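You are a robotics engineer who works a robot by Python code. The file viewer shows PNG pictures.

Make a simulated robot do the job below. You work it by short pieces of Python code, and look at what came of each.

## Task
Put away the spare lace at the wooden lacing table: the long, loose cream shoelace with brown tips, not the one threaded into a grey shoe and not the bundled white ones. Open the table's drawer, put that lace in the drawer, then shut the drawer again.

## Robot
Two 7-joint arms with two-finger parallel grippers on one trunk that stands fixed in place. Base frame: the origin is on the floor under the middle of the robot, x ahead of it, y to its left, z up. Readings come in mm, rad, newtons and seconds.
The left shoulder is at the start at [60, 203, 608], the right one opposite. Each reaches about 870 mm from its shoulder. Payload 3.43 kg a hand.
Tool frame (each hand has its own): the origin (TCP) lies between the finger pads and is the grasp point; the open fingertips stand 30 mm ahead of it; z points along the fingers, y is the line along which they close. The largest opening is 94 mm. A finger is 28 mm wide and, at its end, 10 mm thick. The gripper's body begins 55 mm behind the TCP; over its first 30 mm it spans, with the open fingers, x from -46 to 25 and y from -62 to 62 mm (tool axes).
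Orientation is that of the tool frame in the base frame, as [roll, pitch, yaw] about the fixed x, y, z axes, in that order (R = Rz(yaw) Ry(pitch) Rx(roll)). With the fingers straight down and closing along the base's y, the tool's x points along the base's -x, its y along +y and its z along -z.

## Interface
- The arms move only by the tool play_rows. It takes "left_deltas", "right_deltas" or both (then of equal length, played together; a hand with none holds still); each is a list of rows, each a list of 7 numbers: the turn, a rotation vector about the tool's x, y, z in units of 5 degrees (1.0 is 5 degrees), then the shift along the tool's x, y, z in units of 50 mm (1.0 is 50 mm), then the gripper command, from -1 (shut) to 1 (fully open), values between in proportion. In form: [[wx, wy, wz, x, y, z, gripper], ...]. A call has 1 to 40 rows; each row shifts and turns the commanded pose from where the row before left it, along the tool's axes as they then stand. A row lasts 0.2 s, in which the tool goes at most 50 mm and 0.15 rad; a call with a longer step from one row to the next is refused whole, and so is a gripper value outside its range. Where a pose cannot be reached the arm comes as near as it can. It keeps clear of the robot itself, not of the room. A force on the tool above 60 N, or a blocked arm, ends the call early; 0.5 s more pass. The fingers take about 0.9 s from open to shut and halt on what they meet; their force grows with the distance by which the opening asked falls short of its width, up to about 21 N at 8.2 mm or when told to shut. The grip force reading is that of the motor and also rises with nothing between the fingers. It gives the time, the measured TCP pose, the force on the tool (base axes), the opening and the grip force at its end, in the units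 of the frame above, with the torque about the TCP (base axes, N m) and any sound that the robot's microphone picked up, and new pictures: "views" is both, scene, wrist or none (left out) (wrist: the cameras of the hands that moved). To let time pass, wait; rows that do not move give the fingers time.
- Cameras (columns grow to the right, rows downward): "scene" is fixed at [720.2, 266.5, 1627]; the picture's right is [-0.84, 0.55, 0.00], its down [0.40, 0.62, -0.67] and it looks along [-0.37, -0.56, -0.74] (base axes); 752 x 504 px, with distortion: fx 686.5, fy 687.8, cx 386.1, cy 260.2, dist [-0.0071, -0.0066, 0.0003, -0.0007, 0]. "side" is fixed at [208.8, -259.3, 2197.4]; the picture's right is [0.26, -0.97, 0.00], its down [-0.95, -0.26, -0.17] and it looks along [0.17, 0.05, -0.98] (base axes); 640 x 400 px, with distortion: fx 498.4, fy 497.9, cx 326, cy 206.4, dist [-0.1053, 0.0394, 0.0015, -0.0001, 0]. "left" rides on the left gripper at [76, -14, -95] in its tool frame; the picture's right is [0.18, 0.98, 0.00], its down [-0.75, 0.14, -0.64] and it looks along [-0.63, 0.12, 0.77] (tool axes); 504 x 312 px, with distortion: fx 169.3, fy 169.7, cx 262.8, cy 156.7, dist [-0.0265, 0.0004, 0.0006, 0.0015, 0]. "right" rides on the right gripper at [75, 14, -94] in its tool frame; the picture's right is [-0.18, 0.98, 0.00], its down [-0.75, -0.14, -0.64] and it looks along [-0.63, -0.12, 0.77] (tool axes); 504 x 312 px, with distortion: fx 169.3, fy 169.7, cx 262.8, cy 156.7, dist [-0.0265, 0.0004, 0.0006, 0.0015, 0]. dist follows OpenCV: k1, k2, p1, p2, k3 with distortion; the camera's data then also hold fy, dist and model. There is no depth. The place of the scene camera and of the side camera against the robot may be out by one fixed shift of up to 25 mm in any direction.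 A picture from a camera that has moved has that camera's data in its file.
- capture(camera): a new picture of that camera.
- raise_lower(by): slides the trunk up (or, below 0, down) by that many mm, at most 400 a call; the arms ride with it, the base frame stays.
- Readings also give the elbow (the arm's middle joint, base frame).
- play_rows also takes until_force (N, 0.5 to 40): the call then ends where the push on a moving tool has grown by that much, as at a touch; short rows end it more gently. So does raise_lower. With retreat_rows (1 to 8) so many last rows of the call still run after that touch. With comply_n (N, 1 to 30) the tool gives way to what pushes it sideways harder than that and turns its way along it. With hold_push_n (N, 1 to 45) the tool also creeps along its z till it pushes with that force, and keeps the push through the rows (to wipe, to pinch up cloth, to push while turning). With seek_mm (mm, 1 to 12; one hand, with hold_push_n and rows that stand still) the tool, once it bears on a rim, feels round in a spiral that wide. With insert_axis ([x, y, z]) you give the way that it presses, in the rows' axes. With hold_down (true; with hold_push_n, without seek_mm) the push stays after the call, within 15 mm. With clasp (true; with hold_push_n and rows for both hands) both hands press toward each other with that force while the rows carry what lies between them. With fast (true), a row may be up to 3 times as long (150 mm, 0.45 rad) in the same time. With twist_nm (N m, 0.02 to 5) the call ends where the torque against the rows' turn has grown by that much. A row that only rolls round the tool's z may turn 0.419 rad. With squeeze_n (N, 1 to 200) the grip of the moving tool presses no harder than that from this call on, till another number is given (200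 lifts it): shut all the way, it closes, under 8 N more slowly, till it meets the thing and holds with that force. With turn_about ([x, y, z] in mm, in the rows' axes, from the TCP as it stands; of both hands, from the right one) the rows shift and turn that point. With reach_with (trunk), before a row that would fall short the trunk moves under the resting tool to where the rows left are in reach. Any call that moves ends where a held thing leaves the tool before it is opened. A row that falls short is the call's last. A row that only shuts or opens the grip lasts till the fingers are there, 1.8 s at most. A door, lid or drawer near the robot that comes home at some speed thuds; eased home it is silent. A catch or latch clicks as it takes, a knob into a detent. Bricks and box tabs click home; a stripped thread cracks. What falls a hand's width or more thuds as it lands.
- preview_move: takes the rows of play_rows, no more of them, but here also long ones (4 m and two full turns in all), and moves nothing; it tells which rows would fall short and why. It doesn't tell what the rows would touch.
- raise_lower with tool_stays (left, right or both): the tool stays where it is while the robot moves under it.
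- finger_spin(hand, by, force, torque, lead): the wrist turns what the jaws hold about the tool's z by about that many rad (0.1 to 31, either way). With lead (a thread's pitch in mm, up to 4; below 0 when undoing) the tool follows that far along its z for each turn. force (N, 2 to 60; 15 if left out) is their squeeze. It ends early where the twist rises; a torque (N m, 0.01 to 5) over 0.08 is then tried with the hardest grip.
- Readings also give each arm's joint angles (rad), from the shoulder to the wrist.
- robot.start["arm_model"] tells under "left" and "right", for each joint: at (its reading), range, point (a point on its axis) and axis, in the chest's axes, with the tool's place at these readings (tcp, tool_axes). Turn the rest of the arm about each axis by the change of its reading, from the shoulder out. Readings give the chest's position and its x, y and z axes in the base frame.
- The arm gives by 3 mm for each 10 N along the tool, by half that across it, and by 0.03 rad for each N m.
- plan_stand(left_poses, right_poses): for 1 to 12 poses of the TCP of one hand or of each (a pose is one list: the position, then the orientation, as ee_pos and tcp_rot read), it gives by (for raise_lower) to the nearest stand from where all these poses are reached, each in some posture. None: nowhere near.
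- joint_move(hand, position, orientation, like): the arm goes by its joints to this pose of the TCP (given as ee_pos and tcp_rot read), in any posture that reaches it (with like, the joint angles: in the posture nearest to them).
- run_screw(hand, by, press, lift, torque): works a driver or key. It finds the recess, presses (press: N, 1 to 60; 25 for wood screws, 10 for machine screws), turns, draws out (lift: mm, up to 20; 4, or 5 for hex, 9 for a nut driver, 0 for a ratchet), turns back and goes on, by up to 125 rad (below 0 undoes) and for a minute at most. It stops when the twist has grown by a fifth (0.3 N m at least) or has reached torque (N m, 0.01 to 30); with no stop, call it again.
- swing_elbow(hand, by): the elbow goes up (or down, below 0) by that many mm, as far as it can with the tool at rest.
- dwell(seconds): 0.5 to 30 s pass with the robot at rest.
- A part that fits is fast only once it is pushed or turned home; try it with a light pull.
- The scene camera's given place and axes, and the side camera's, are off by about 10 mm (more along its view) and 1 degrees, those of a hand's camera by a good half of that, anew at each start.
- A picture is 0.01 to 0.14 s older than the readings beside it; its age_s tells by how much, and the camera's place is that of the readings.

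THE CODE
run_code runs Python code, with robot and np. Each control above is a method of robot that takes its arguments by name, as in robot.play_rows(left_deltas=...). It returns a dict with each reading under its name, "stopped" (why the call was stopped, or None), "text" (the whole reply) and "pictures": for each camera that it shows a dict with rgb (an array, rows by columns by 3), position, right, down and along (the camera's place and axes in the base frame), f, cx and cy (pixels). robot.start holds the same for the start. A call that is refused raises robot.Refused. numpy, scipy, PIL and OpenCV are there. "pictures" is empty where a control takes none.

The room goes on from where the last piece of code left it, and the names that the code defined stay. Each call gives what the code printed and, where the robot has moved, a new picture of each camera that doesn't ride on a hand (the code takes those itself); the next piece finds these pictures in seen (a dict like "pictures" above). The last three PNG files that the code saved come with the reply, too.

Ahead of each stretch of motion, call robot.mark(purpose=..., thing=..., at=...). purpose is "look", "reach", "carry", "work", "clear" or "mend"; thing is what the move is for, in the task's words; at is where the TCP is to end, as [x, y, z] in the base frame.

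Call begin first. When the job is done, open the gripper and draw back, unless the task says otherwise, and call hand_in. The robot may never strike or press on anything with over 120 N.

Request:
begin()

```text
The code runs in /workdir/runs/start0.
clock: 0.0
left_ee_pos: [423.5, 202.0, 884.8]
left_tcp_rot: [-3.141, 0.001, -3.14]
left_contact_force: [-0.1, -0.8, -0.2]
left_wrist_torque: [0.01, 0.01, 0.0]
left_gripper_width: 94.1
left_grasp_force: 0.1
left_joint angles: [-0.412, 0.206, 0.021, 1.079, -0.351, 1.986, 0.312]
left_elbow: [158.2, 276.1, 932.5]
right_ee_pos: [151.5, -474.8, 855.7]
right_tcp_rot: [3.14, -0.001, -3.141]
right_contact_force: [0.6, -0.5, 0.6]
right_wrist_torque: [-0.03, 0.01, 0.01]
right_gripper_width: 93.9
right_grasp_force: 0.1
right_joint angles: [1.244, -0.469, 0.154, 1.482, -0.091, 1.812, -1.131]
right_elbow: [26.2, -202.3, 950.0]
trunk travel left (down, up): [-163.0, 87.0]
chest position: [0.3, -0.0, 607.3]
chest axes: [[1.0, 0.0, -0.0012], [0.0, 1.0, 0.0003], [0.0012, -0.0003, 1.0]]
at 0 s; pictures: scene, side
```

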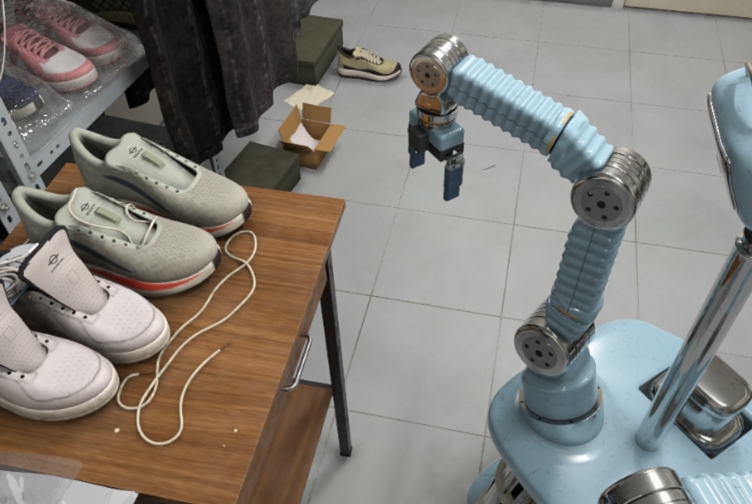

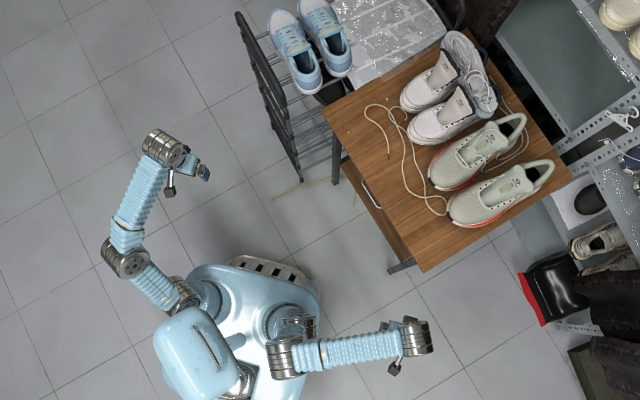

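```python
from PIL import Image
import cv2
s=robot.start
print(s.keys())
for k,v in s['pictures'].items():
    print(k,{a:b for a,b in v.items() if a!='rgb'})
print(s['arm_model'])
def save(p,name,box=None,z=3):
    im=Image.fromarray(p['rgb'] if isinstance(p,dict) else p)
    if box: im=im.crop(box)
    im=im.resize((int(im.width*z),int(im.height*z)),Image.BICUBIC); im.save(name)
P=s['pictures']
save(P['scene'],'a.png',(0,150,380,504),3)
save(P['side'],'b.png',(300,20,600,300),4)
```

```text
dict_keys(['stopped', 'text', 'clock', 'left_ee_pos', 'left_tcp_rot', 'left_contact_force', 'left_wrist_torque', 'left_gripper_width', 'left_grasp_force', 'left_joint angles', 'left_elbow', 'right_ee_pos', 'right_tcp_rot', 'right_contact_force', 'right_wrist_torque', 'right_gripper_width', 'right_grasp_force', 'right_joint angles', 'right_elbow', 'trunk travel left (down, up)', 'chest position', 'chest axes', 'pictures', 'arm_model'])
scene {'position': array([ 720.2,  266.5, 1627. ]), 'right': array([-0.8382,  0.5454,  0.    ]), 'down': array([ 0.4039,  0.6207, -0.672 ]), 'along': array([-0.3665, -0.5633, -0.7405]), 'f': 686.5, 'cx': 386.1, 'cy': 260.2, 'fy': 687.8, 'dist': array([-0.0071, -0.0066,  0.0003, -0.0007,  0.    ]), 'model': 'radial', 'age_s': 0.023}
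right {'position': array([  75.3, -460.9,  949.7]), 'right': array([0.1848, 0.9828, 0.0011]), 'down': array([ 0.7534, -0.1423,  0.642 ]), 'along': array([ 0.6311, -0.1177, -0.7667]), 'f': 169.3, 'cx': 262.8, 'cy': 156.7, 'fy': 169.7, 'dist': array([-0.0265,  0.0004,  0.0006,  0.0015,  0.    ]), 'model': 'radial', 'age_s': 0.032}
left {'position': array([347.4, 188.2, 980. ]), 'right': array([-0.1842,  0.9829,  0.0016]), 'down': array([0.7554, 0.1406, 0.64  ]), 'along': array([ 0.6288,  0.119 , -0.7684]), 'f': 169.3, 'cx': 262.8, 'cy': 156.7, 'fy': 169.7, 'dist': array([-0.0265,  0.0004,  0.0006,  0.0015,  0.    ]), 'model': 'radial', 'age_s': 0.046}
side {'position': array([ 208.8, -259.3, 2197.4]), 'right': array([ 0.2596, -0.9657,  0.    ]), 'down': array([-0.9508, -0.2556, -0.1748]), 'along': array([ 0.1688,  0.0454, -0.9846]), 'f': 498.4, 'cx': 326.0, 'cy': 206.4, 'fy': 497.9, 'dist': array([-1.053e-01,  3.940e-02,  1.500e-03, -1.000e-04,  0.000e+00]), 'model': 'radial', 'age_s': 0.024}
{'left': {'at': [-0.41137, 0.20543, 0.02147, 1.07774, -0.35168, 1.98601, 0.31154], 'range': [[-2.25147, 2.25147], [-1.46608, 2.05949], [-2.56563, 2.56563], [0.03491, 2.56563], [-2.86234, 2.86234], [-2.00713, 2.00713], [-3.00197, 3.00197]], 'point': [[59.4, 147.5, -151.0], [59.2, 203.0, 1.1], [78.4, 229.7, 98.7], [155.4, 275.4, 324.5], [234.3, 263.3, 397.0], [421.9, 203.2, 484.2], [422.0, 203.1, 414.2]], 'axis': [[-0.0012, 0.3432, 0.9393], [0.4003, 0.8609, -0.3141], [-0.1857, -0.2594, -0.9478], [0.4196, 0.8512, -0.3152], [-0.8706, 0.2791, -0.4052], [0.3054, 0.9522, -0.0003], [-0.0017, 0.0009, 1.0]], 'slides': [False, False, False, False, False, False, False], 'tcp': [422.2, 203.0, 279.2], 'tool_axes': [[-1.0, -0.0012, -0.0017], [-0.0012, 1.0, -0.0008], [0.0017, -0.0009, -1.0]]}, 'right':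 {'at': [1.2439, -0.47019, 0.15359, 1.48178, -0.09076, 1.81113, -1.13167], 'range': [[-2.25147, 2.25147], [-1.46608, 2.05949], [-2.56563, 2.56563], [0.03491, 2.56563], [-2.86234, 2.86234], [-2.00713, 2.00713], [-3.00197, 3.00197]], 'point': [[59.4, -147.2, -150.9], [59.2, -202.6, 1.2], [44.1, -192.6, 102.6], [24.5, -201.6, 344.6], [59.7, -284.3, 404.1], [148.6, -473.6, 455.6], [148.7, -473.7, 385.6]], 'axis': [[0.0012, 0.3426, -0.9395], [0.9469, 0.3016, 0.1112], [-0.1467, 0.0976, 0.9844], [0.892, 0.4432, 0.089], [0.4129, -0.8789, 0.2389], [0.905, 0.4254, 0.0009], [0.0011, -0.0004, -1.0]], 'slides': [False, False, False, False, False, False, False], 'tcp': [148.8, -473.7, 250.6], 'tool_axes': [[-1.0, -0.0003, -0.0011], [-0.0002, 1.0, -0.0004], [0.0011, -0.0004, -1.0]]}}
at 0 s; pictures: a.png, b.png
```

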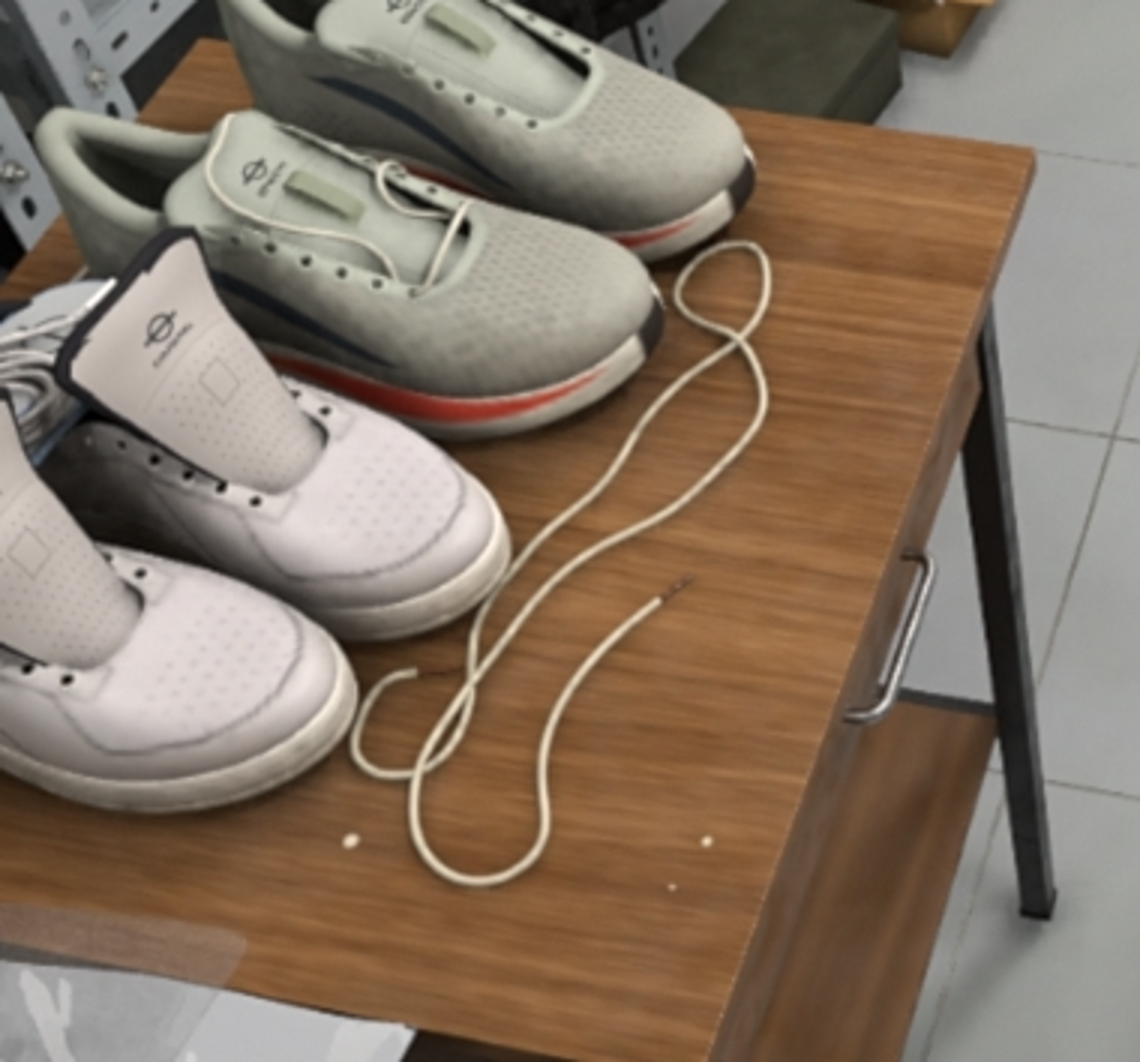

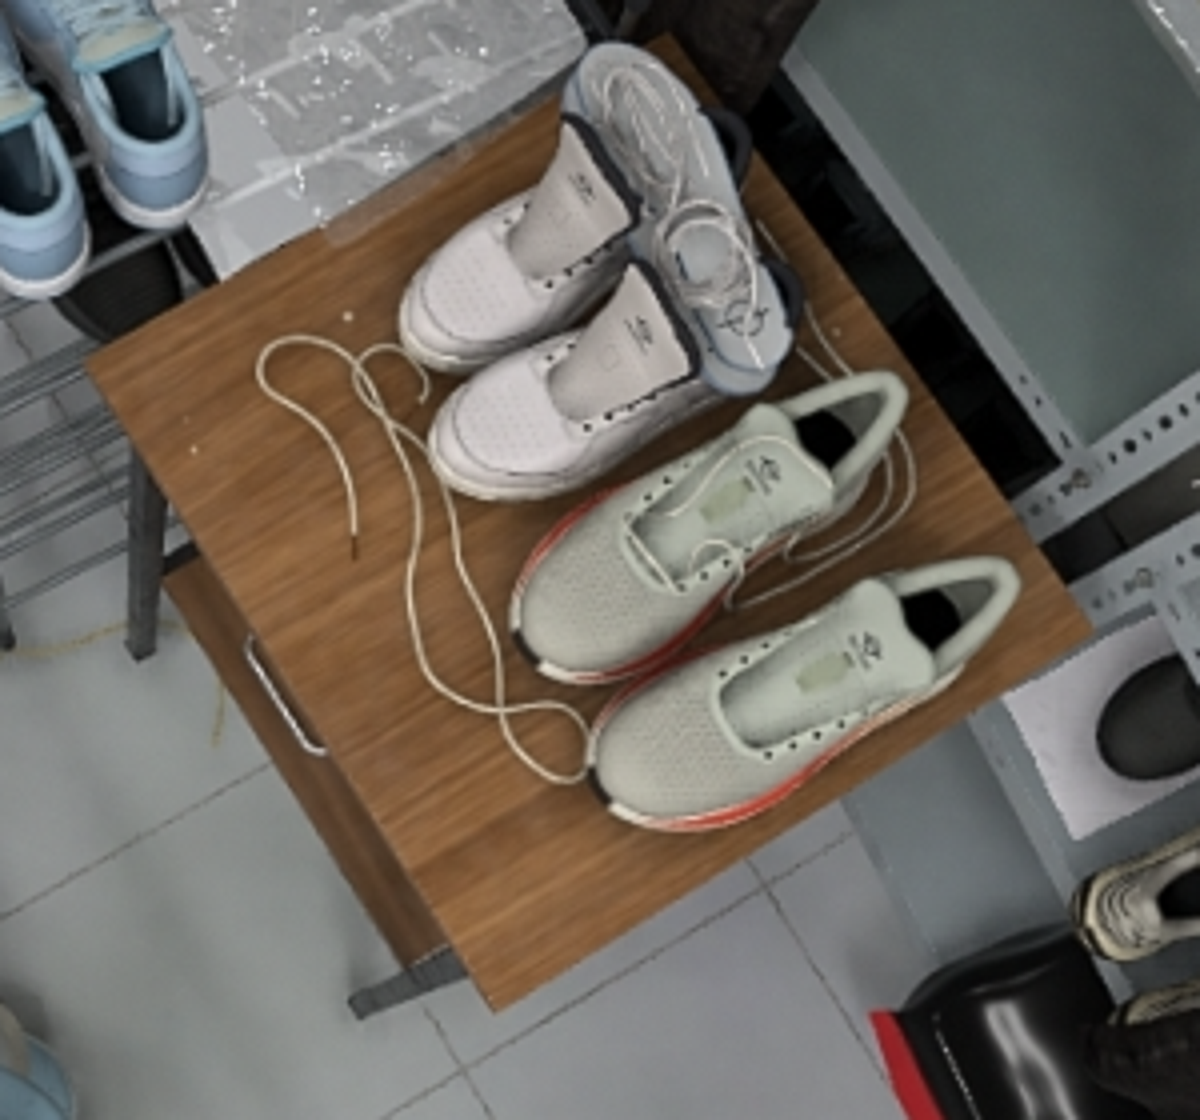

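```python
def ray(c,u,v):
    K=np.array([[c['f'],0,c['cx']],[0,c.get('fy',c['f']),c['cy']],[0,0,1]])
    x,y=cv2.undistortPoints(np.array([[[u,v]]],float),K,np.array(c['dist'],float))[0,0]
    d=np.array(c['right'])*x+np.array(c['down'])*y+np.array(c['along'])
    return np.array(c['position'],float),d/np.linalg.norm(d)
def proj(c,p):
    p=np.atleast_2d(p).astype(float)-np.array(c['position'])
    q=np.stack([p@c['right'],p@c['down'],p@c['along']],1)
    K=np.array([[c['f'],0,c['cx']],[0,c.get('fy',c['f']),c['cy']],[0,0,1]])
    return cv2.projectPoints(q,np.zeros(3),np.zeros(3),K,np.array(c['dist'],float))[0][:,0]
def tri(*obs):
    A=np.zeros((3,3));b=np.zeros(3);R=[ray(*o) for o in obs]
    for o,d in R:
        M=np.eye(3)-np.outer(d,d);A+=M;b+=M@o
    p=np.linalg.solve(A,b)
    return p.round(1),[round(np.linalg.norm(np.cross(p-o,d)),1) for o,d in R]
def onz(c,u,v,z):
    o,d=ray(c,u,v);return o+d*(z-o[2])/d[2]
A=lambda x,y:(P['scene'],x/3-.33,150+y/3-.33)
B=lambda x,y:(P['side'],300+x/4-.37,20+y/4-.37)
for n,a,b in [('FR corner',(1034,151),(497,1011)),('BR',(203,39),(1093,630)),('dot',(351,841),(348,316)),('dot2',(707,841),(193,450)),('tip',(660,600),(353,537)),('cross',(740,340),(502,710)),('handle L',(868,717),(249,650)),('handle R',(929,565),(314,752)),('foot',(1040,915),(355,1007)),('tip2',(416,674),(422,400))]:
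    print(n,tri(A(*a),B(*b)))
save(P['left'],'a.png',None,2);save(P['right'],'b.png',None,2)
```

```text
FR corner (array([ 324.6, -492.6,  842. ]), [np.float64(12.4), np.float64(12.4)])
BR (array([ 691.2, -847.6,  844.3]), [np.float64(15.9), np.float64(15.9)])
dot (array([ 782.5, -279.4,  844. ]), [np.float64(9.9), np.float64(9.9)])
dot2 (array([ 655.9, -196.5,  845.4]), [np.float64(8.9), np.float64(8.9)])
tip (array([ 622.8, -321.2,  844.8]), [np.float64(9.5), np.float64(9.5)])
cross (array([ 525.8, -448.3,  847.3]), [np.float64(12.8), np.float64(12.8)])
handle L (array([ 550.3, -272.3,  746. ]), [np.float64(7.5), np.float64(7.5)])
handle R (array([ 484.4, -335.6,  751.2]), [np.float64(10.7), np.float64(10.7)])
foot (array([ 367.8, -491.3,  -31.4]), [np.float64(14.8), np.float64(14.8)])
tip2 (array([ 732.4, -344.7,  845.3]), [np.float64(11.4), np.float64(11.4)])
at 0 s; pictures: a.png, b.png
```

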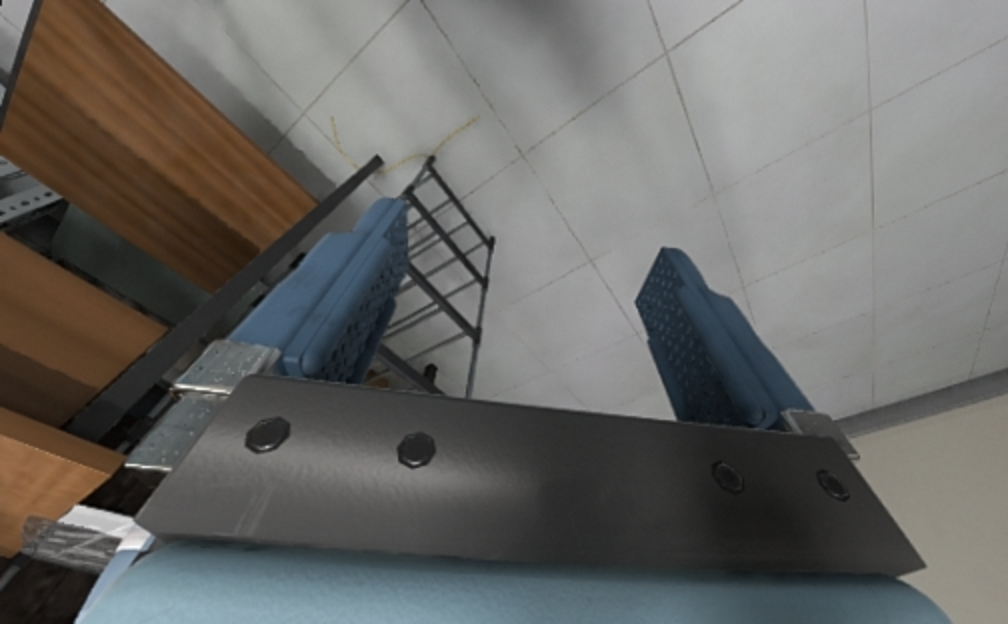

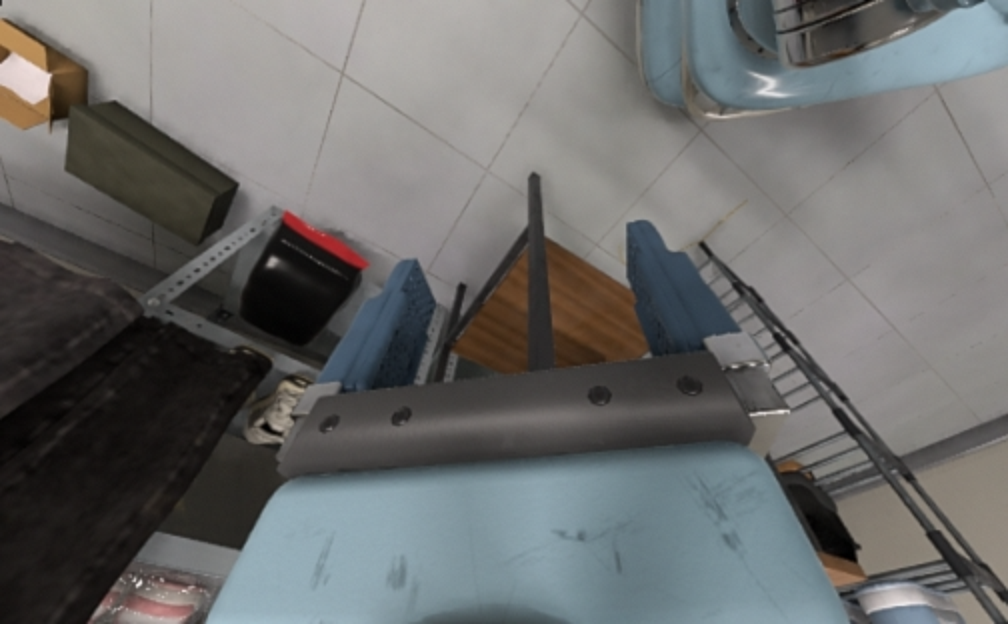

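```python
from scipy.spatial.transform import Rotation as Rot
from PIL import ImageDraw
def pose(r,h): return np.array(r[h+'_ee_pos'],float),Rot.from_euler('xyz',r[h+'_tcp_rot']).as_matrix()
def fingers(r,h):
    p,R=pose(r,h);w=r[h+'_gripper_width']/2
    return np.array([p+R@np.array([x,sg*(w+t),30]) for sg in(-1,1) for x in(-14,14) for t in (0,10)])
def ov(c,pts,name,box=None,z=3,col='red',lines=None,grid=0):
    im=Image.fromarray(c['rgb']); box=box or (0,0,im.width,im.height)
    im=im.crop(box);im=im.resize((int(im.width*z),int(im.height*z)),Image.BICUBIC);d=ImageDraw.Draw(im)
    T=lambda q:(q+.5-np.array(box[:2]))*z
    if pts is not None and len(pts):
        for u,v in T(proj(c,pts)): d.ellipse([u-2,v-2,u+2,v+2],fill=col)
    for L in lines or []:
        d.line([tuple(q) for q in T(proj(c,L))],fill='lime')
    if name: im.save(name)
    return im
ch=np.array(s['chest position']);CA=np.array(s['chest axes']).T
ax={}
for h in('left','right'):
    m=s['arm_model'][h]
    for j in range(7): ax[h,j]=(ch+CA@np.array(m['point'][j]),CA@np.array(m['axis'][j]))
L=[np.array([ax[h,j][0]-60*ax[h,j][1],ax[h,j][0]+60*ax[h,j][1]]) for h in('left','right') for j in(1,3,5)]
F=np.vstack([fingers(s,'left'),fingers(s,'right')])
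ov(P['scene'],F[8:],'a.png',(380,10,700,420),3,lines=L[3:])
ov(P['side'],F,'b.png',(90,110,450,400),3.5,lines=L)
i1=ov(P['left'],F[:8],None,(100,60,440,260),3);i2=ov(P['right'],F[8:],None,(100,60,440,260),3)
im=Image.new('RGB',(i1.width,2*i1.height));im.paste(i1,(0,0));im.paste(i2,(0,i1.height));im.save('c.png')
```

```text
at 0 s; pictures: a.png, b.png, c.png
```

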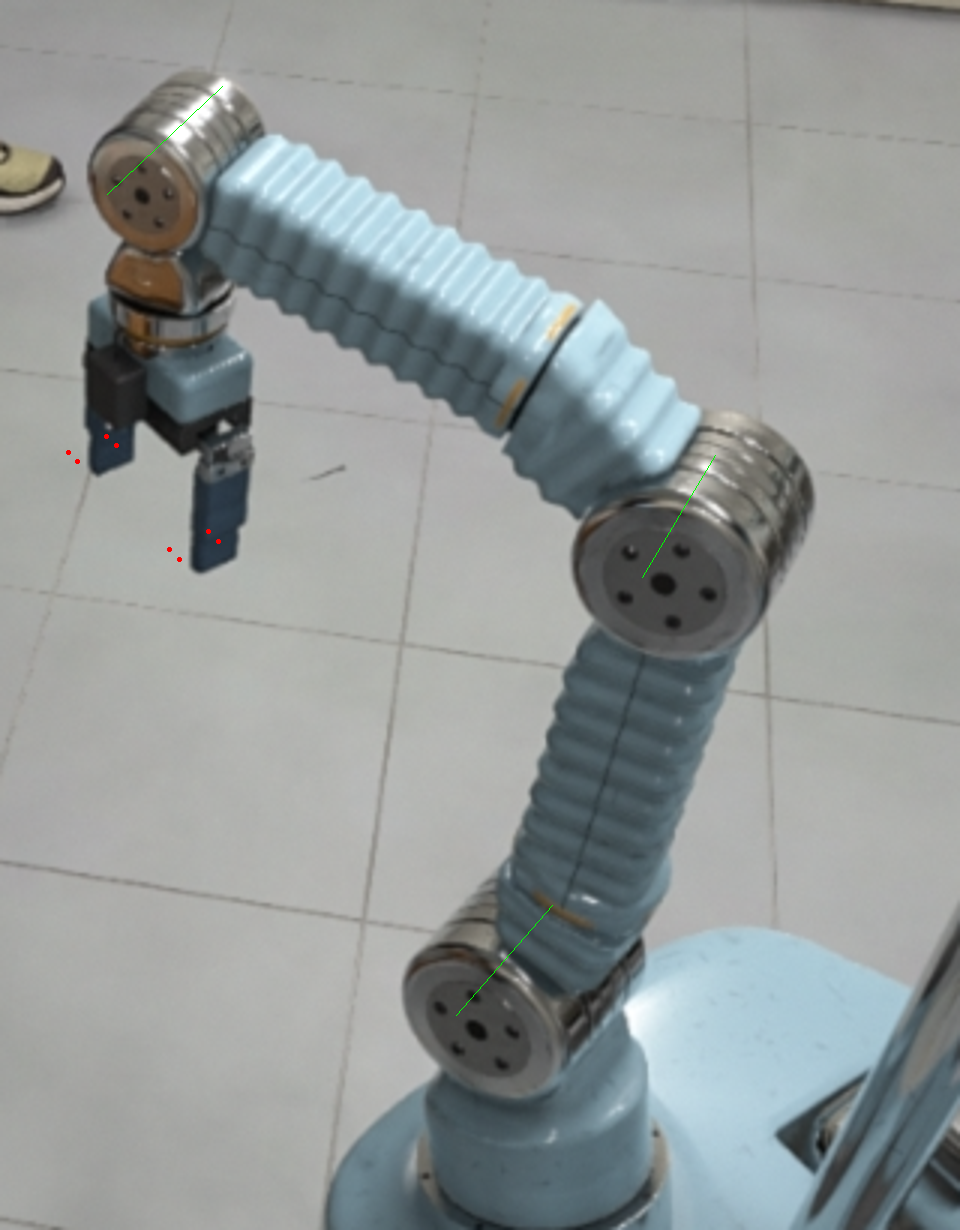

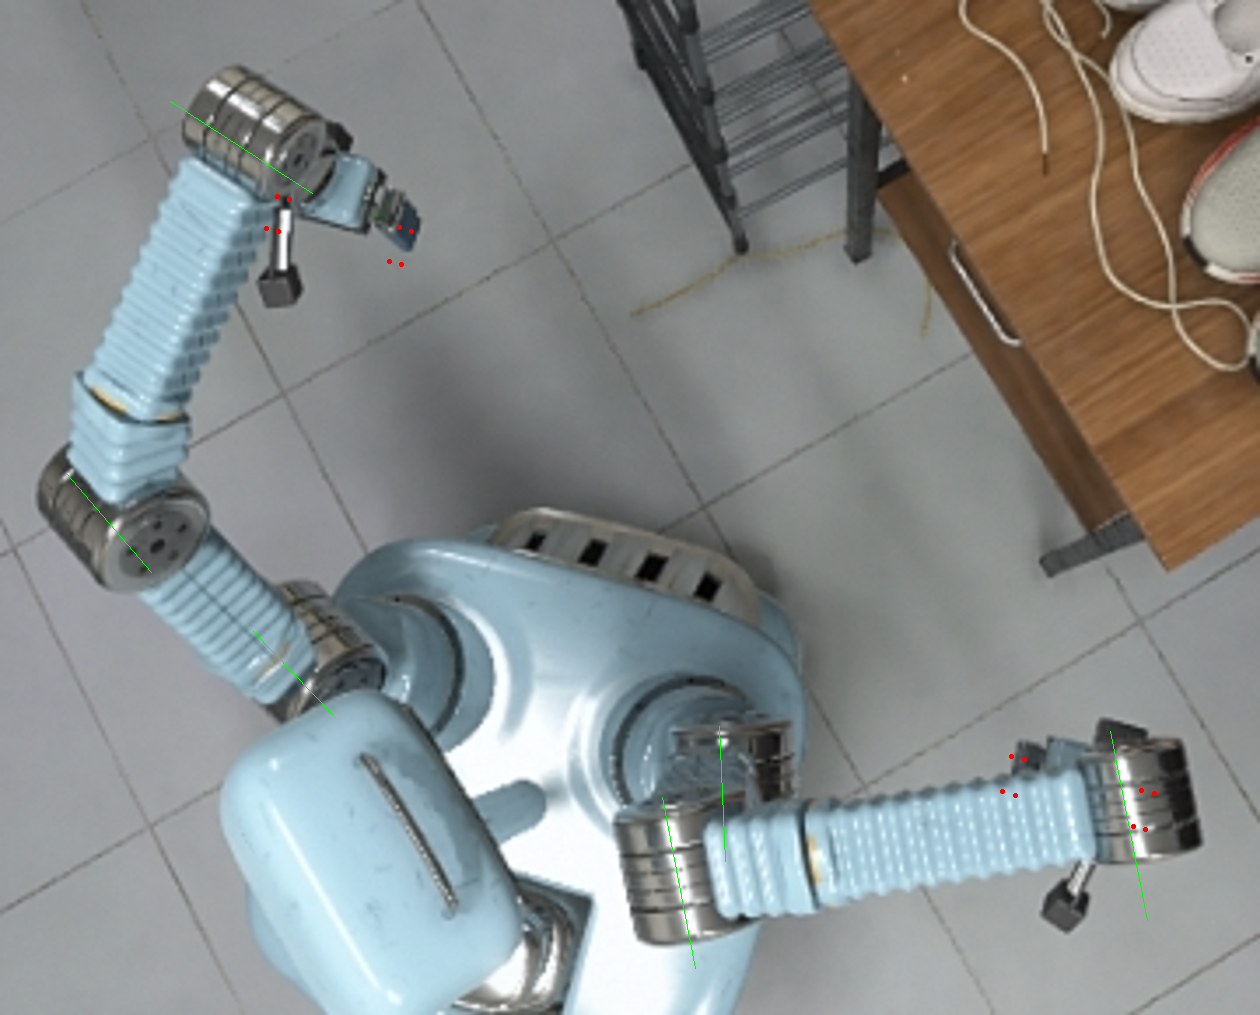

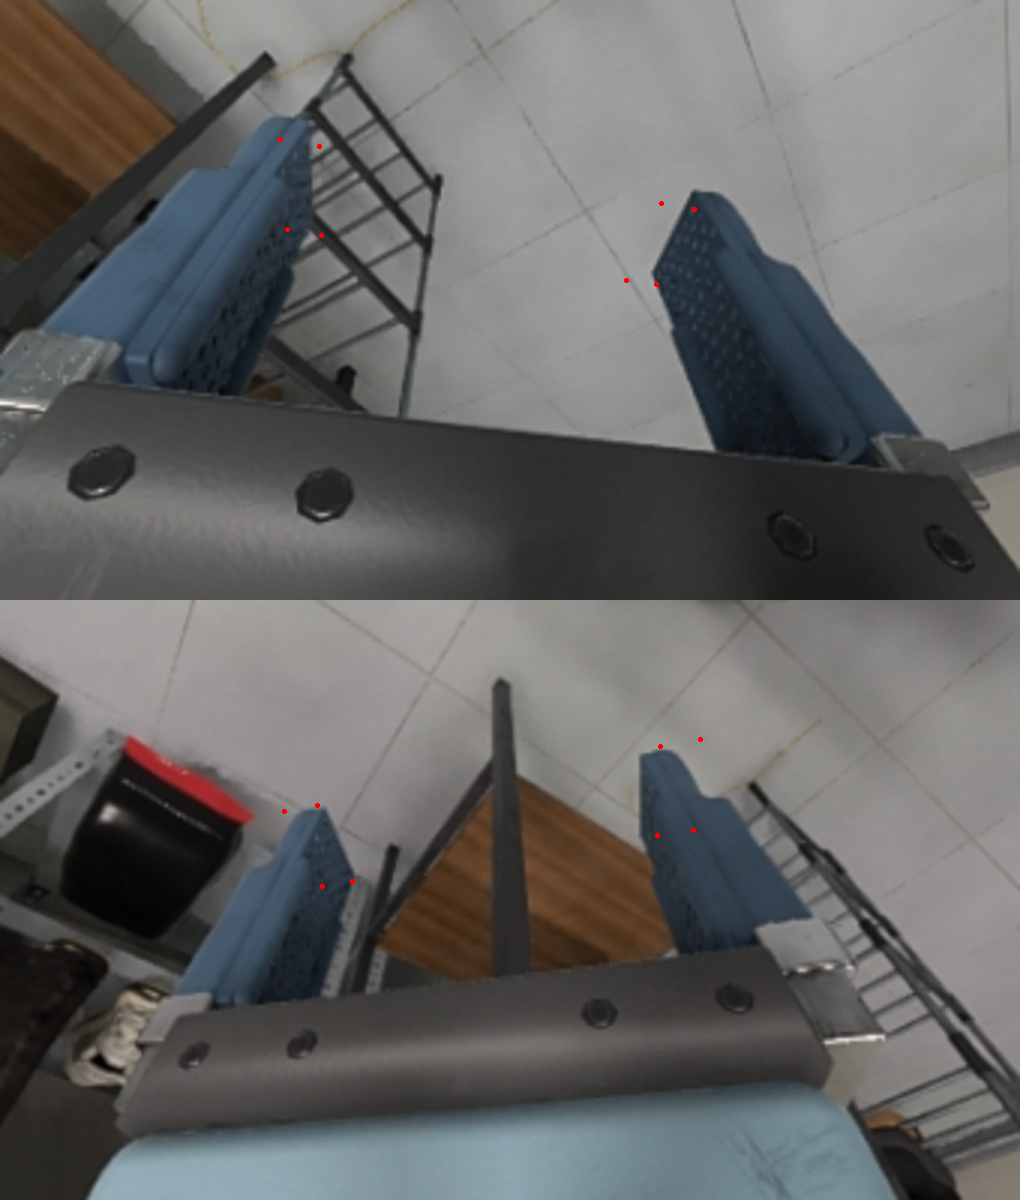

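```python
Z=lambda box,z:(lambda x,y:(box[0]+x/z-.5,box[1]+y/z-.5))
sc=Z((380,10),3);sd=Z((90,110),3.5);hc=Z((100,60),3);h2=Z((0,0),2);sa=Z((0,150),3);sb=Z((300,20),4)
tiles={'scene':[sc(*q) for q in[(401,645),(364,919),(767,695),(754,283),(748,121),(477,95),(53,593)]],
'side':[sd(*q) for q in[(286,396),(552,243),(706,508),(1141,623),(151,824)]],
'left':[h2(*q) for q in[(522,154),(667,54),(714,195),(592,262),(871,108),(874,229)]],
'right':[h2(*q) for q in[(342,74),(488,169),(584,12),(701,133),(789,214),(936,88)]]}
for k,v in tiles.items():
    print(k,[onz(P[k],*q,0)[:2].round() for q in v])
```

```text
scene [array([-531., -874.]), array([-250., -597.]), array([-818., -595.]), array([-1380., -1146.]), array([-1678., -1439.]), array([-1388., -1713.]), array([ -251., -1157.])]
side [array([333., 495.]), array([615., 220.]), array([337., -66.]), array([ 339., -630.]), array([-225.,  497.])]
left [array([596., 223.]), array([316., 515.]), array([601., 797.]), array([886., 513.]), array([ 312., 1080.]), array([ 598., 1363.])]
right [array([  60., -896.]), array([ 335., -615.]), array([  58., -334.]), array([347., -59.]), array([619., 231.]), array([337., 500.])]
at 0 s; pictures: none, as the robot has not moved
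```

```python
from scipy.optimize import least_squares
names=['scene','side','left','right']
def corr(c,x):
    M=np.array([c['right'],c['down'],c['along']]).T
    u,_,vt=np.linalg.svd(M);M=u@vt
    N=M@Rot.from_rotvec(x[3:]).as_matrix()
    d=dict(c);d.update(position=np.array(c['position'])+M@x[:3],right=N[:,0],down=N[:,1],along=N[:,2]);return d
def tp(h,q,r=s):
    p,R=pose(r,h);return p+R@np.array(q,float)
known=[('left',tp('left',(14,-47,30)),hc(309,119),1),('left',tp('left',(-14,-47,30)),hc(311,222),2.5),('left',tp('left',(14,47,30)),hc(695,190),1),('left',tp('left',(-14,47,30)),hc(652,273),1),
('right',tp('right',(14,-47,30)),hc(324,208),1),('right',tp('right',(-14,-47,30)),hc(354,281),1),('right',tp('right',(14,47,30)),hc(640,153),1),('right',tp('right',(-14,47,30)),hc(640,236),1),
('scene',tp('right',(-14,57,30)),sc(198,574),1),('scene',tp('right',(14,57,30)),sc(237,557),1),('scene',tp('right',(-14,-47,30)),sc(95,475),1),('scene',tp('right',(14,-47,30)),sc(134,459),1),
('side',tp('left',(-14,-57,30)),sd(421,219),1),('side',tp('left',(14,-57,30)),sd(412,252),1),('side',ax['right',5][0],sd(1143,800),1.5),('side',ax['right',3][0],sd(680,870),2)]
onax=[('scene',('right',5),sc(142,195)),('scene',('right',3),sc(663,584)),('scene',('right',1),sc(476,1030)),('side',('left',5),sd(301,160)),('side',('left',3),sd(157,545))]
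pairs={n:[('scene',sa(*a)),('side',sb(*b))] for n,a,b in [('FR',(1034,151),(497,1011)),('BR',(203,39),(1093,630)),('dot',(351,841),(348,316)),('dot2',(707,841),(193,450)),('tip',(660,600),(353,537)),('cross',(740,340),(502,710)),('tip2',(416,674),(422,400))]}
def res(x):
    C={n:corr(P[n],x[6*i:6*i+6]) for i,n in enumerate(names)};r=[]
    for i,n in enumerate(names):
        r+=list(x[6*i:6*i+3]/(np.array([15,15,25]) if i<2 else np.array([5,5,12])))+list(x[6*i+3:6*i+6]/(.017 if i<2 else .01))
    ox,oy,st,an=x[24:28];Rm=Rot.from_euler('z',an).as_matrix()
    for k,v in tiles.items():
        for q in v:
            ij=np.round((onz(P[k],*q,0)[:2]-[330,-55])/283)
            r+=list((proj(C[k],np.array([ox,oy,0])+Rm@np.r_[ij*st,0])[0]-q)/.6)
    for k,p,q,sg in known: r+=list((proj(C[k],p)[0]-q)/sg)
    for (k,a,q),t in zip(onax,[x[28],x[29],x[30],-x[28],-x[29]]): r+=list((proj(C[k],ax[a][0]+t*ax[a][1])[0]-q)/1.3)
    for j,(n,o) in enumerate(pairs.items()):
        p=np.r_[x[32+2*j:34+2*j],x[31]+(0 if j<2 else 1 if j<4 else 3)]
        for k,q in o: r+=list((proj(C[k],p)[0]-q)/.6)
    return np.array(r)
x0=np.r_[np.zeros(24),330,-55,283,0,45,55,55,840,np.concatenate([onz(P['side'],*o[1][1],840)[:2] for o in pairs.values()])]
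f=least_squares(res,x0,x_scale='jac',loss='soft_l1');X=f.x
np.set_printoptions(suppress=True,precision=3,linewidth=150)
print(X[:24].reshape(4,6),X[24:32],X[32:].reshape(-1,2),np.sqrt(np.mean(f.fun**2)),np.abs(f.fun).max())
print(np.sqrt(np.diag(np.linalg.inv(f.jac.T@f.jac)))[24:36])
CX={n:X[6*i:6*i+6] for i,n in enumerate(names)}
C={n:corr(P[n],CX[n]) for n in names}
for n,a,b in [('handle L',(878,712),(248,652)),('handle R',(929,568),(311,748))]:
    print(n,tri((C['scene'],*sa(*a)),(C['side'],*sb(*b))))
print('FL',onz(C['side'],*sb(84,362),X[31]),'BL',onz(C['side'],*sb(668,34),X[31]))
save(P['scene'],'a.png',(230,230,370,440),6);save(P['side'],'b.png',(340,160,410,230),12)
```

```text
[[  8.665  -8.52   -2.663  -0.     -0.016  -0.001]
 [  2.963  21.241  -3.806   0.007  -0.007   0.004]
 [ -3.424   1.03   16.45   -0.002   0.003  -0.   ]
 [  2.333   2.098 -10.936   0.007  -0.002  -0.003]] [327.176 -52.987 281.706   0.002  41.195  49.679  59.399 846.376] [[ 320.084 -495.189]
 [ 688.741 -851.365]
 [ 778.475 -280.914]
 [ 650.959 -198.97 ]
 [ 618.728 -323.03 ]
 [ 520.494 -451.383]
 [ 727.766 -345.721]] 0.6643600592824478 3.340971805763123
[3.09  2.842 0.639 0.003 2.606 3.09  3.551 3.097 1.671 2.806 2.494 4.804]
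handle L (array([ 541.9, -272.9,  753.1]), [np.float64(1.9), np.float64(1.9)])
handle R (array([ 481.4, -334.7,  757. ]), [np.float64(0.6), np.float64(0.6)])
FL [ 695.296 -105.741  846.376] BL [1065.074 -462.301  846.376]
at 0 s; pictures: a.png, b.png
```

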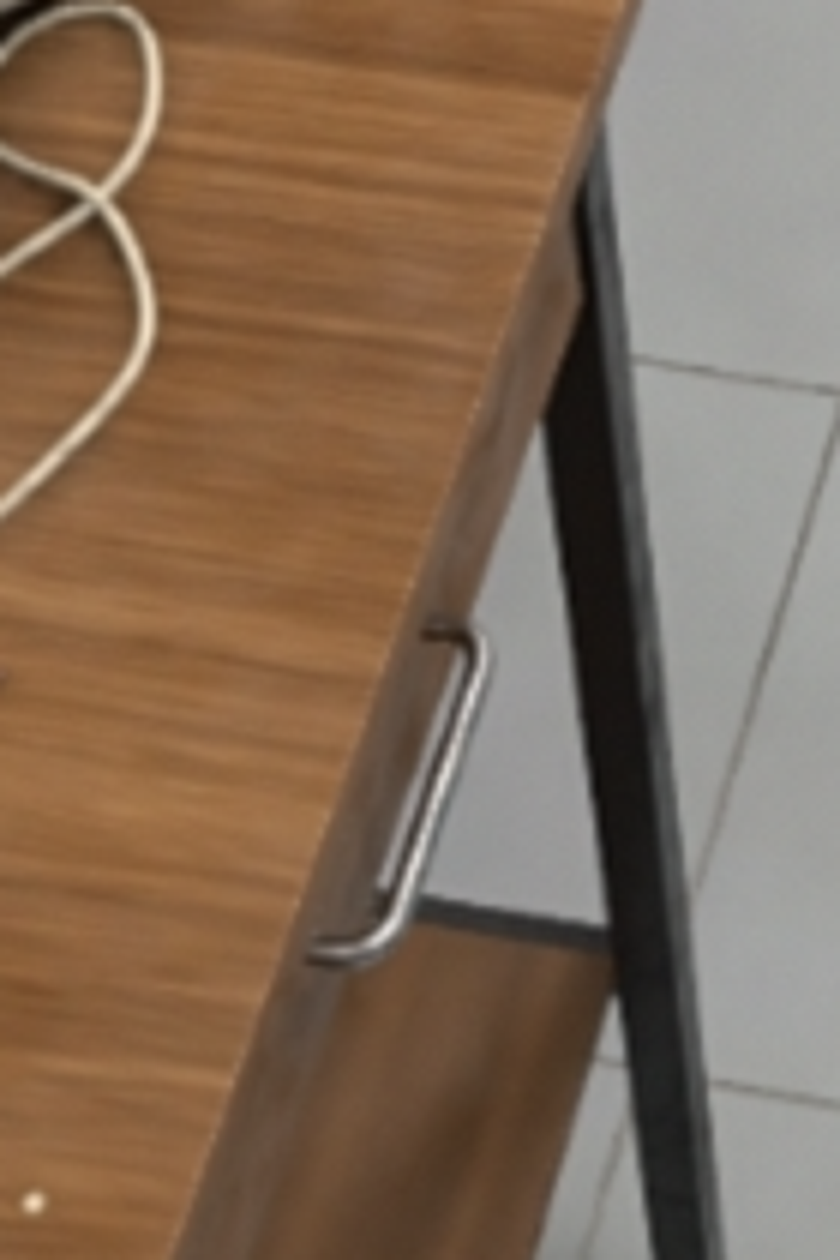

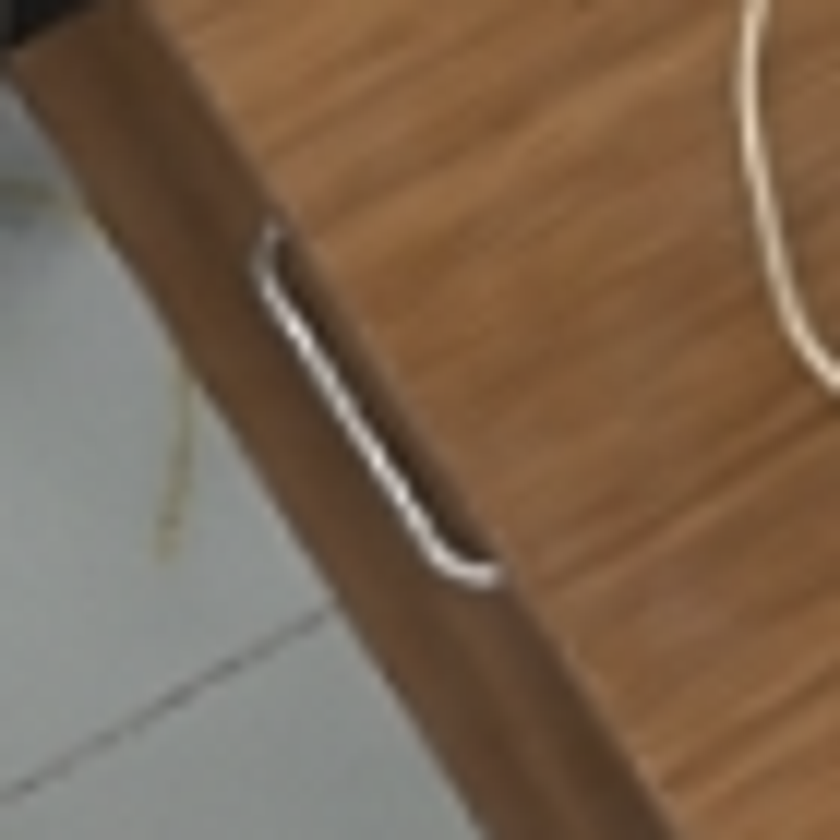

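```python
ZT=X[31];FR=np.r_[X[32:34],0];FL=np.r_[onz(C['side'],*sb(84,362),ZT)[:2],0]
O=(FR+FL)/2;U=(FL-FR)/np.linalg.norm(FL-FR);N=np.array([U[1],-U[0],0]);UP=np.array([0,0,1.])
W=lambda u,n,z:O+U*u+N*n+UP*z
T=lambda p:np.stack([(np.array(p)-O)@U,(np.array(p)-O)@N,np.array(p)@UP],-1).round(1)
print(O,U,N,T(np.r_[X[34:36],0]))
za=Z((230,230),6);zb=Z((340,160),12)
for z in(745,755,765):
    print(z,[T(onz(C['scene'],*za(*q),z))[:2] for q in[(484,660),(397,915),(424,632),(308,950)]],[T(onz(C['side'],*zb(*q),z))[:2] for q in[(264,285),(435,552)]])
lp=[(690,581),(660,600),(620,633),(580,675),(552,725),(542,780),(544,830),(525,865),(480,882),(440,868),(417,830),(415,785),(432,740),(470,685),(510,630),(550,583),(600,546),(660,517),(710,477),(750,435),(764,400),(755,360),(738,338),(700,322),(679,300),(690,268),(720,247),(750,245),(766,270),(764,305),(740,340),(690,375),(650,415),(620,460),(590,497),(545,535),(505,580),(478,620),(472,670),(465,720),(440,758),(400,776),(368,768),(355,740),(368,700),(390,679),(416,674),(450,672)]
LW=np.array([onz(C['scene'],*sa(*q),ZT+2) for q in lp]);S=np.r_[0,np.cumsum(np.linalg.norm(np.diff(LW,axis=0),axis=1))]
for a,b in zip(S,T(LW)):print(round(a),b[:2],end='; ')
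def top(c,z,name=None,ur=(-300,300),nr=(-350,300),k=1.6):
    us=np.arange(ur[1],ur[0],-1/k);ns=np.arange(nr[1],nr[0],-1/k)
    uu,nn=np.meshgrid(us,ns);pts=O+uu.reshape(-1,1)*U+nn.reshape(-1,1)*N+UP*z
    q=proj(c,pts).reshape(len(ns),len(us),2).astype(np.float32)
    im=Image.fromarray(cv2.remap(c['rgb'],q[...,0],q[...,1],cv2.INTER_CUBIC));d=ImageDraw.Draw(im)
    for u in range(-(-ur[0]//50)*50,ur[1]+1,50):
        d.text(((ur[1]-u)*k,0),str(u),fill='yellow')
        for n in range(-(-nr[0]//50)*50,nr[1]+1,50):
            x,y=(ur[1]-u)*k,(nr[1]-n)*k;d.line([x-2,y,x+2,y],fill='cyan');d.line([x,y-2,x,y+2],fill='cyan');d.text((0,y),str(n),fill='yellow')
    if name: im.save(name)
    return im
top(C['scene'],ZT+2,'a.png',nr=(-50,300),k=2);top(C['side'],ZT+2,'b.png',nr=(-50,550),k=2)
def mkR(z,y):
    z=np.array(z,float);z/=np.linalg.norm(z);y=np.array(y,float);y=y-z*(y@z);y/=np.linalg.norm(y);return np.array([np.cross(y,z),y,z]).T
def rows_from(p,R,path):
    out=[]
    for q,Q,g in path:
        out.append(list(np.degrees(Rot.from_matrix(R.T@Q).as_rotvec())/5)+list(R.T@(q-p)/50)+[g]);p,R=q,Q
    return [[float(a) for a in r] for r in out]
def seg(p,R,q,Q,g0,g1=None,n=None,v=35,w=.11,ease=True,via=None):
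    g1=g0 if g1 is None else g1
    rv=Rot.from_matrix(R.T@Q).as_rotvec()
    n=n or max(1,int(np.ceil(max(np.linalg.norm(q-p)/v,np.linalg.norm(rv)/w))))
    out=[]
    for i in range(1,n+1):
        t=i/n
        if ease:t=.5*t+.5*(3*t*t-2*t**3)
        x=p+(q-p)*t if via is None else (1-t)**2*p+2*t*(1-t)*via+t*t*q
        out.append((x,R@Rot.from_rotvec(rv*t).as_matrix(),g0+(g1-g0)*i/n))
    return out
G=lambda w:w/47-1
RH=mkR(N,-UP);p,R=pose(s,'left')
path=seg(p,R,W(0,-90,755),RH,1,G(50))
path2=path+seg(W(0,-90,755),RH,W(0,-5,755),RH,0)+seg(W(0,-5,755),RH,W(0,-330,755),RH,0)
print(len(path),len(path2));print(robot.preview_move(left_deltas=rows_from(p,R,path2))['text'])
```

```text
[ 507.69  -300.465    0.   ] [0.694 0.72  0.   ] [ 0.72  -0.694  0.   ] [-271.1  512.6    0. ]
745 [array([-50.,   7.]), array([29.8,  7.1]), array([-55.7,  25.1]), array([43.9, 26.1])] [array([42.6,  3.8]), array([-36.8,   4.1])]
755 [array([-43.3,   4.1]), array([35.6,  4.3]), array([-48.9,  22.1]), array([49.6, 23. ])] [array([40.9,  2. ]), array([-37.9,   2.4])]
765 [array([-36.5,   1.3]), array([41.5,  1.4]), array([-42.1,  19. ]), array([55.3, 19.9])] [array([39.3,  0.3]), array([-39. ,   0.6])]
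0 [47.5 86.5]; 16 [60.3 96.4]; 40 [ 81.1 107.8]; 66 [105.8 117.2]; 93 [132.6 119.4]; 121 [159.2 112.8]; 145 [181.5 102.5]; 162 [198.4 103.9]; 181 [209.3 119.2]; 200 [206.7 138.4]; 223 [192.1 155.6]; 245 [172.2 165.9]; 268 [150.  168.3]; 298 [120.4 163.7]; 329 [ 89.3 158. ]; 358 [ 61.2 150.3]; 387 [ 36.6 135.4]; 418 [ 14.9 113.6]; 449 [-12.7  98.4]; 480 [-41.6  88. ]; 503 [-64.5  88.6]; 531 [-89.2 101.9]; 550 [-101.9  115.5]; 574 [-108.8  138.7]; 595 [-121.5  155. ]; 618 [-144.8  157.5]; 639 [-162.7  147.1]; 655 [-167.2  131.7]; 676 [-151.1  117.2]; 702 [-126.6  109.9]; 728 [-100.8  114. ]; 760 [-73.2 131. ]; 791 [-44.3 141.4]; 821 [-14.3 145.5]; 846 [ 10.  151.2]; 875 [ 35.6 163.6]; 904 [ 63.7 171.7]; 928 [ 87.  174.8]; 955 [112.8 166.1]; 981 [137.7 158.3]; 1001 [157.7 161. ]; 1019 [169.4 174.2]; 1034 [168.5 189.7]; 1051 [156.7 201.7]; 1072 [136.6 205.3]; 1085 [124.5 200.5]; 1096 [119.7 190.1]; 1111 [115.8 175.5]; 16 29
left hand would fall short: row 27, 28, 29 (row 27: joint 4 at its end (1 is at the shoulder); short by 23.0 mm and 0.0 rad; the last pose is in reach with the trunk moved by -100.0 mm; with reach_with the robot looks for a place from which the rows are in reach)
at 0 s; pictures: scene, side, a.png, b.png
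```

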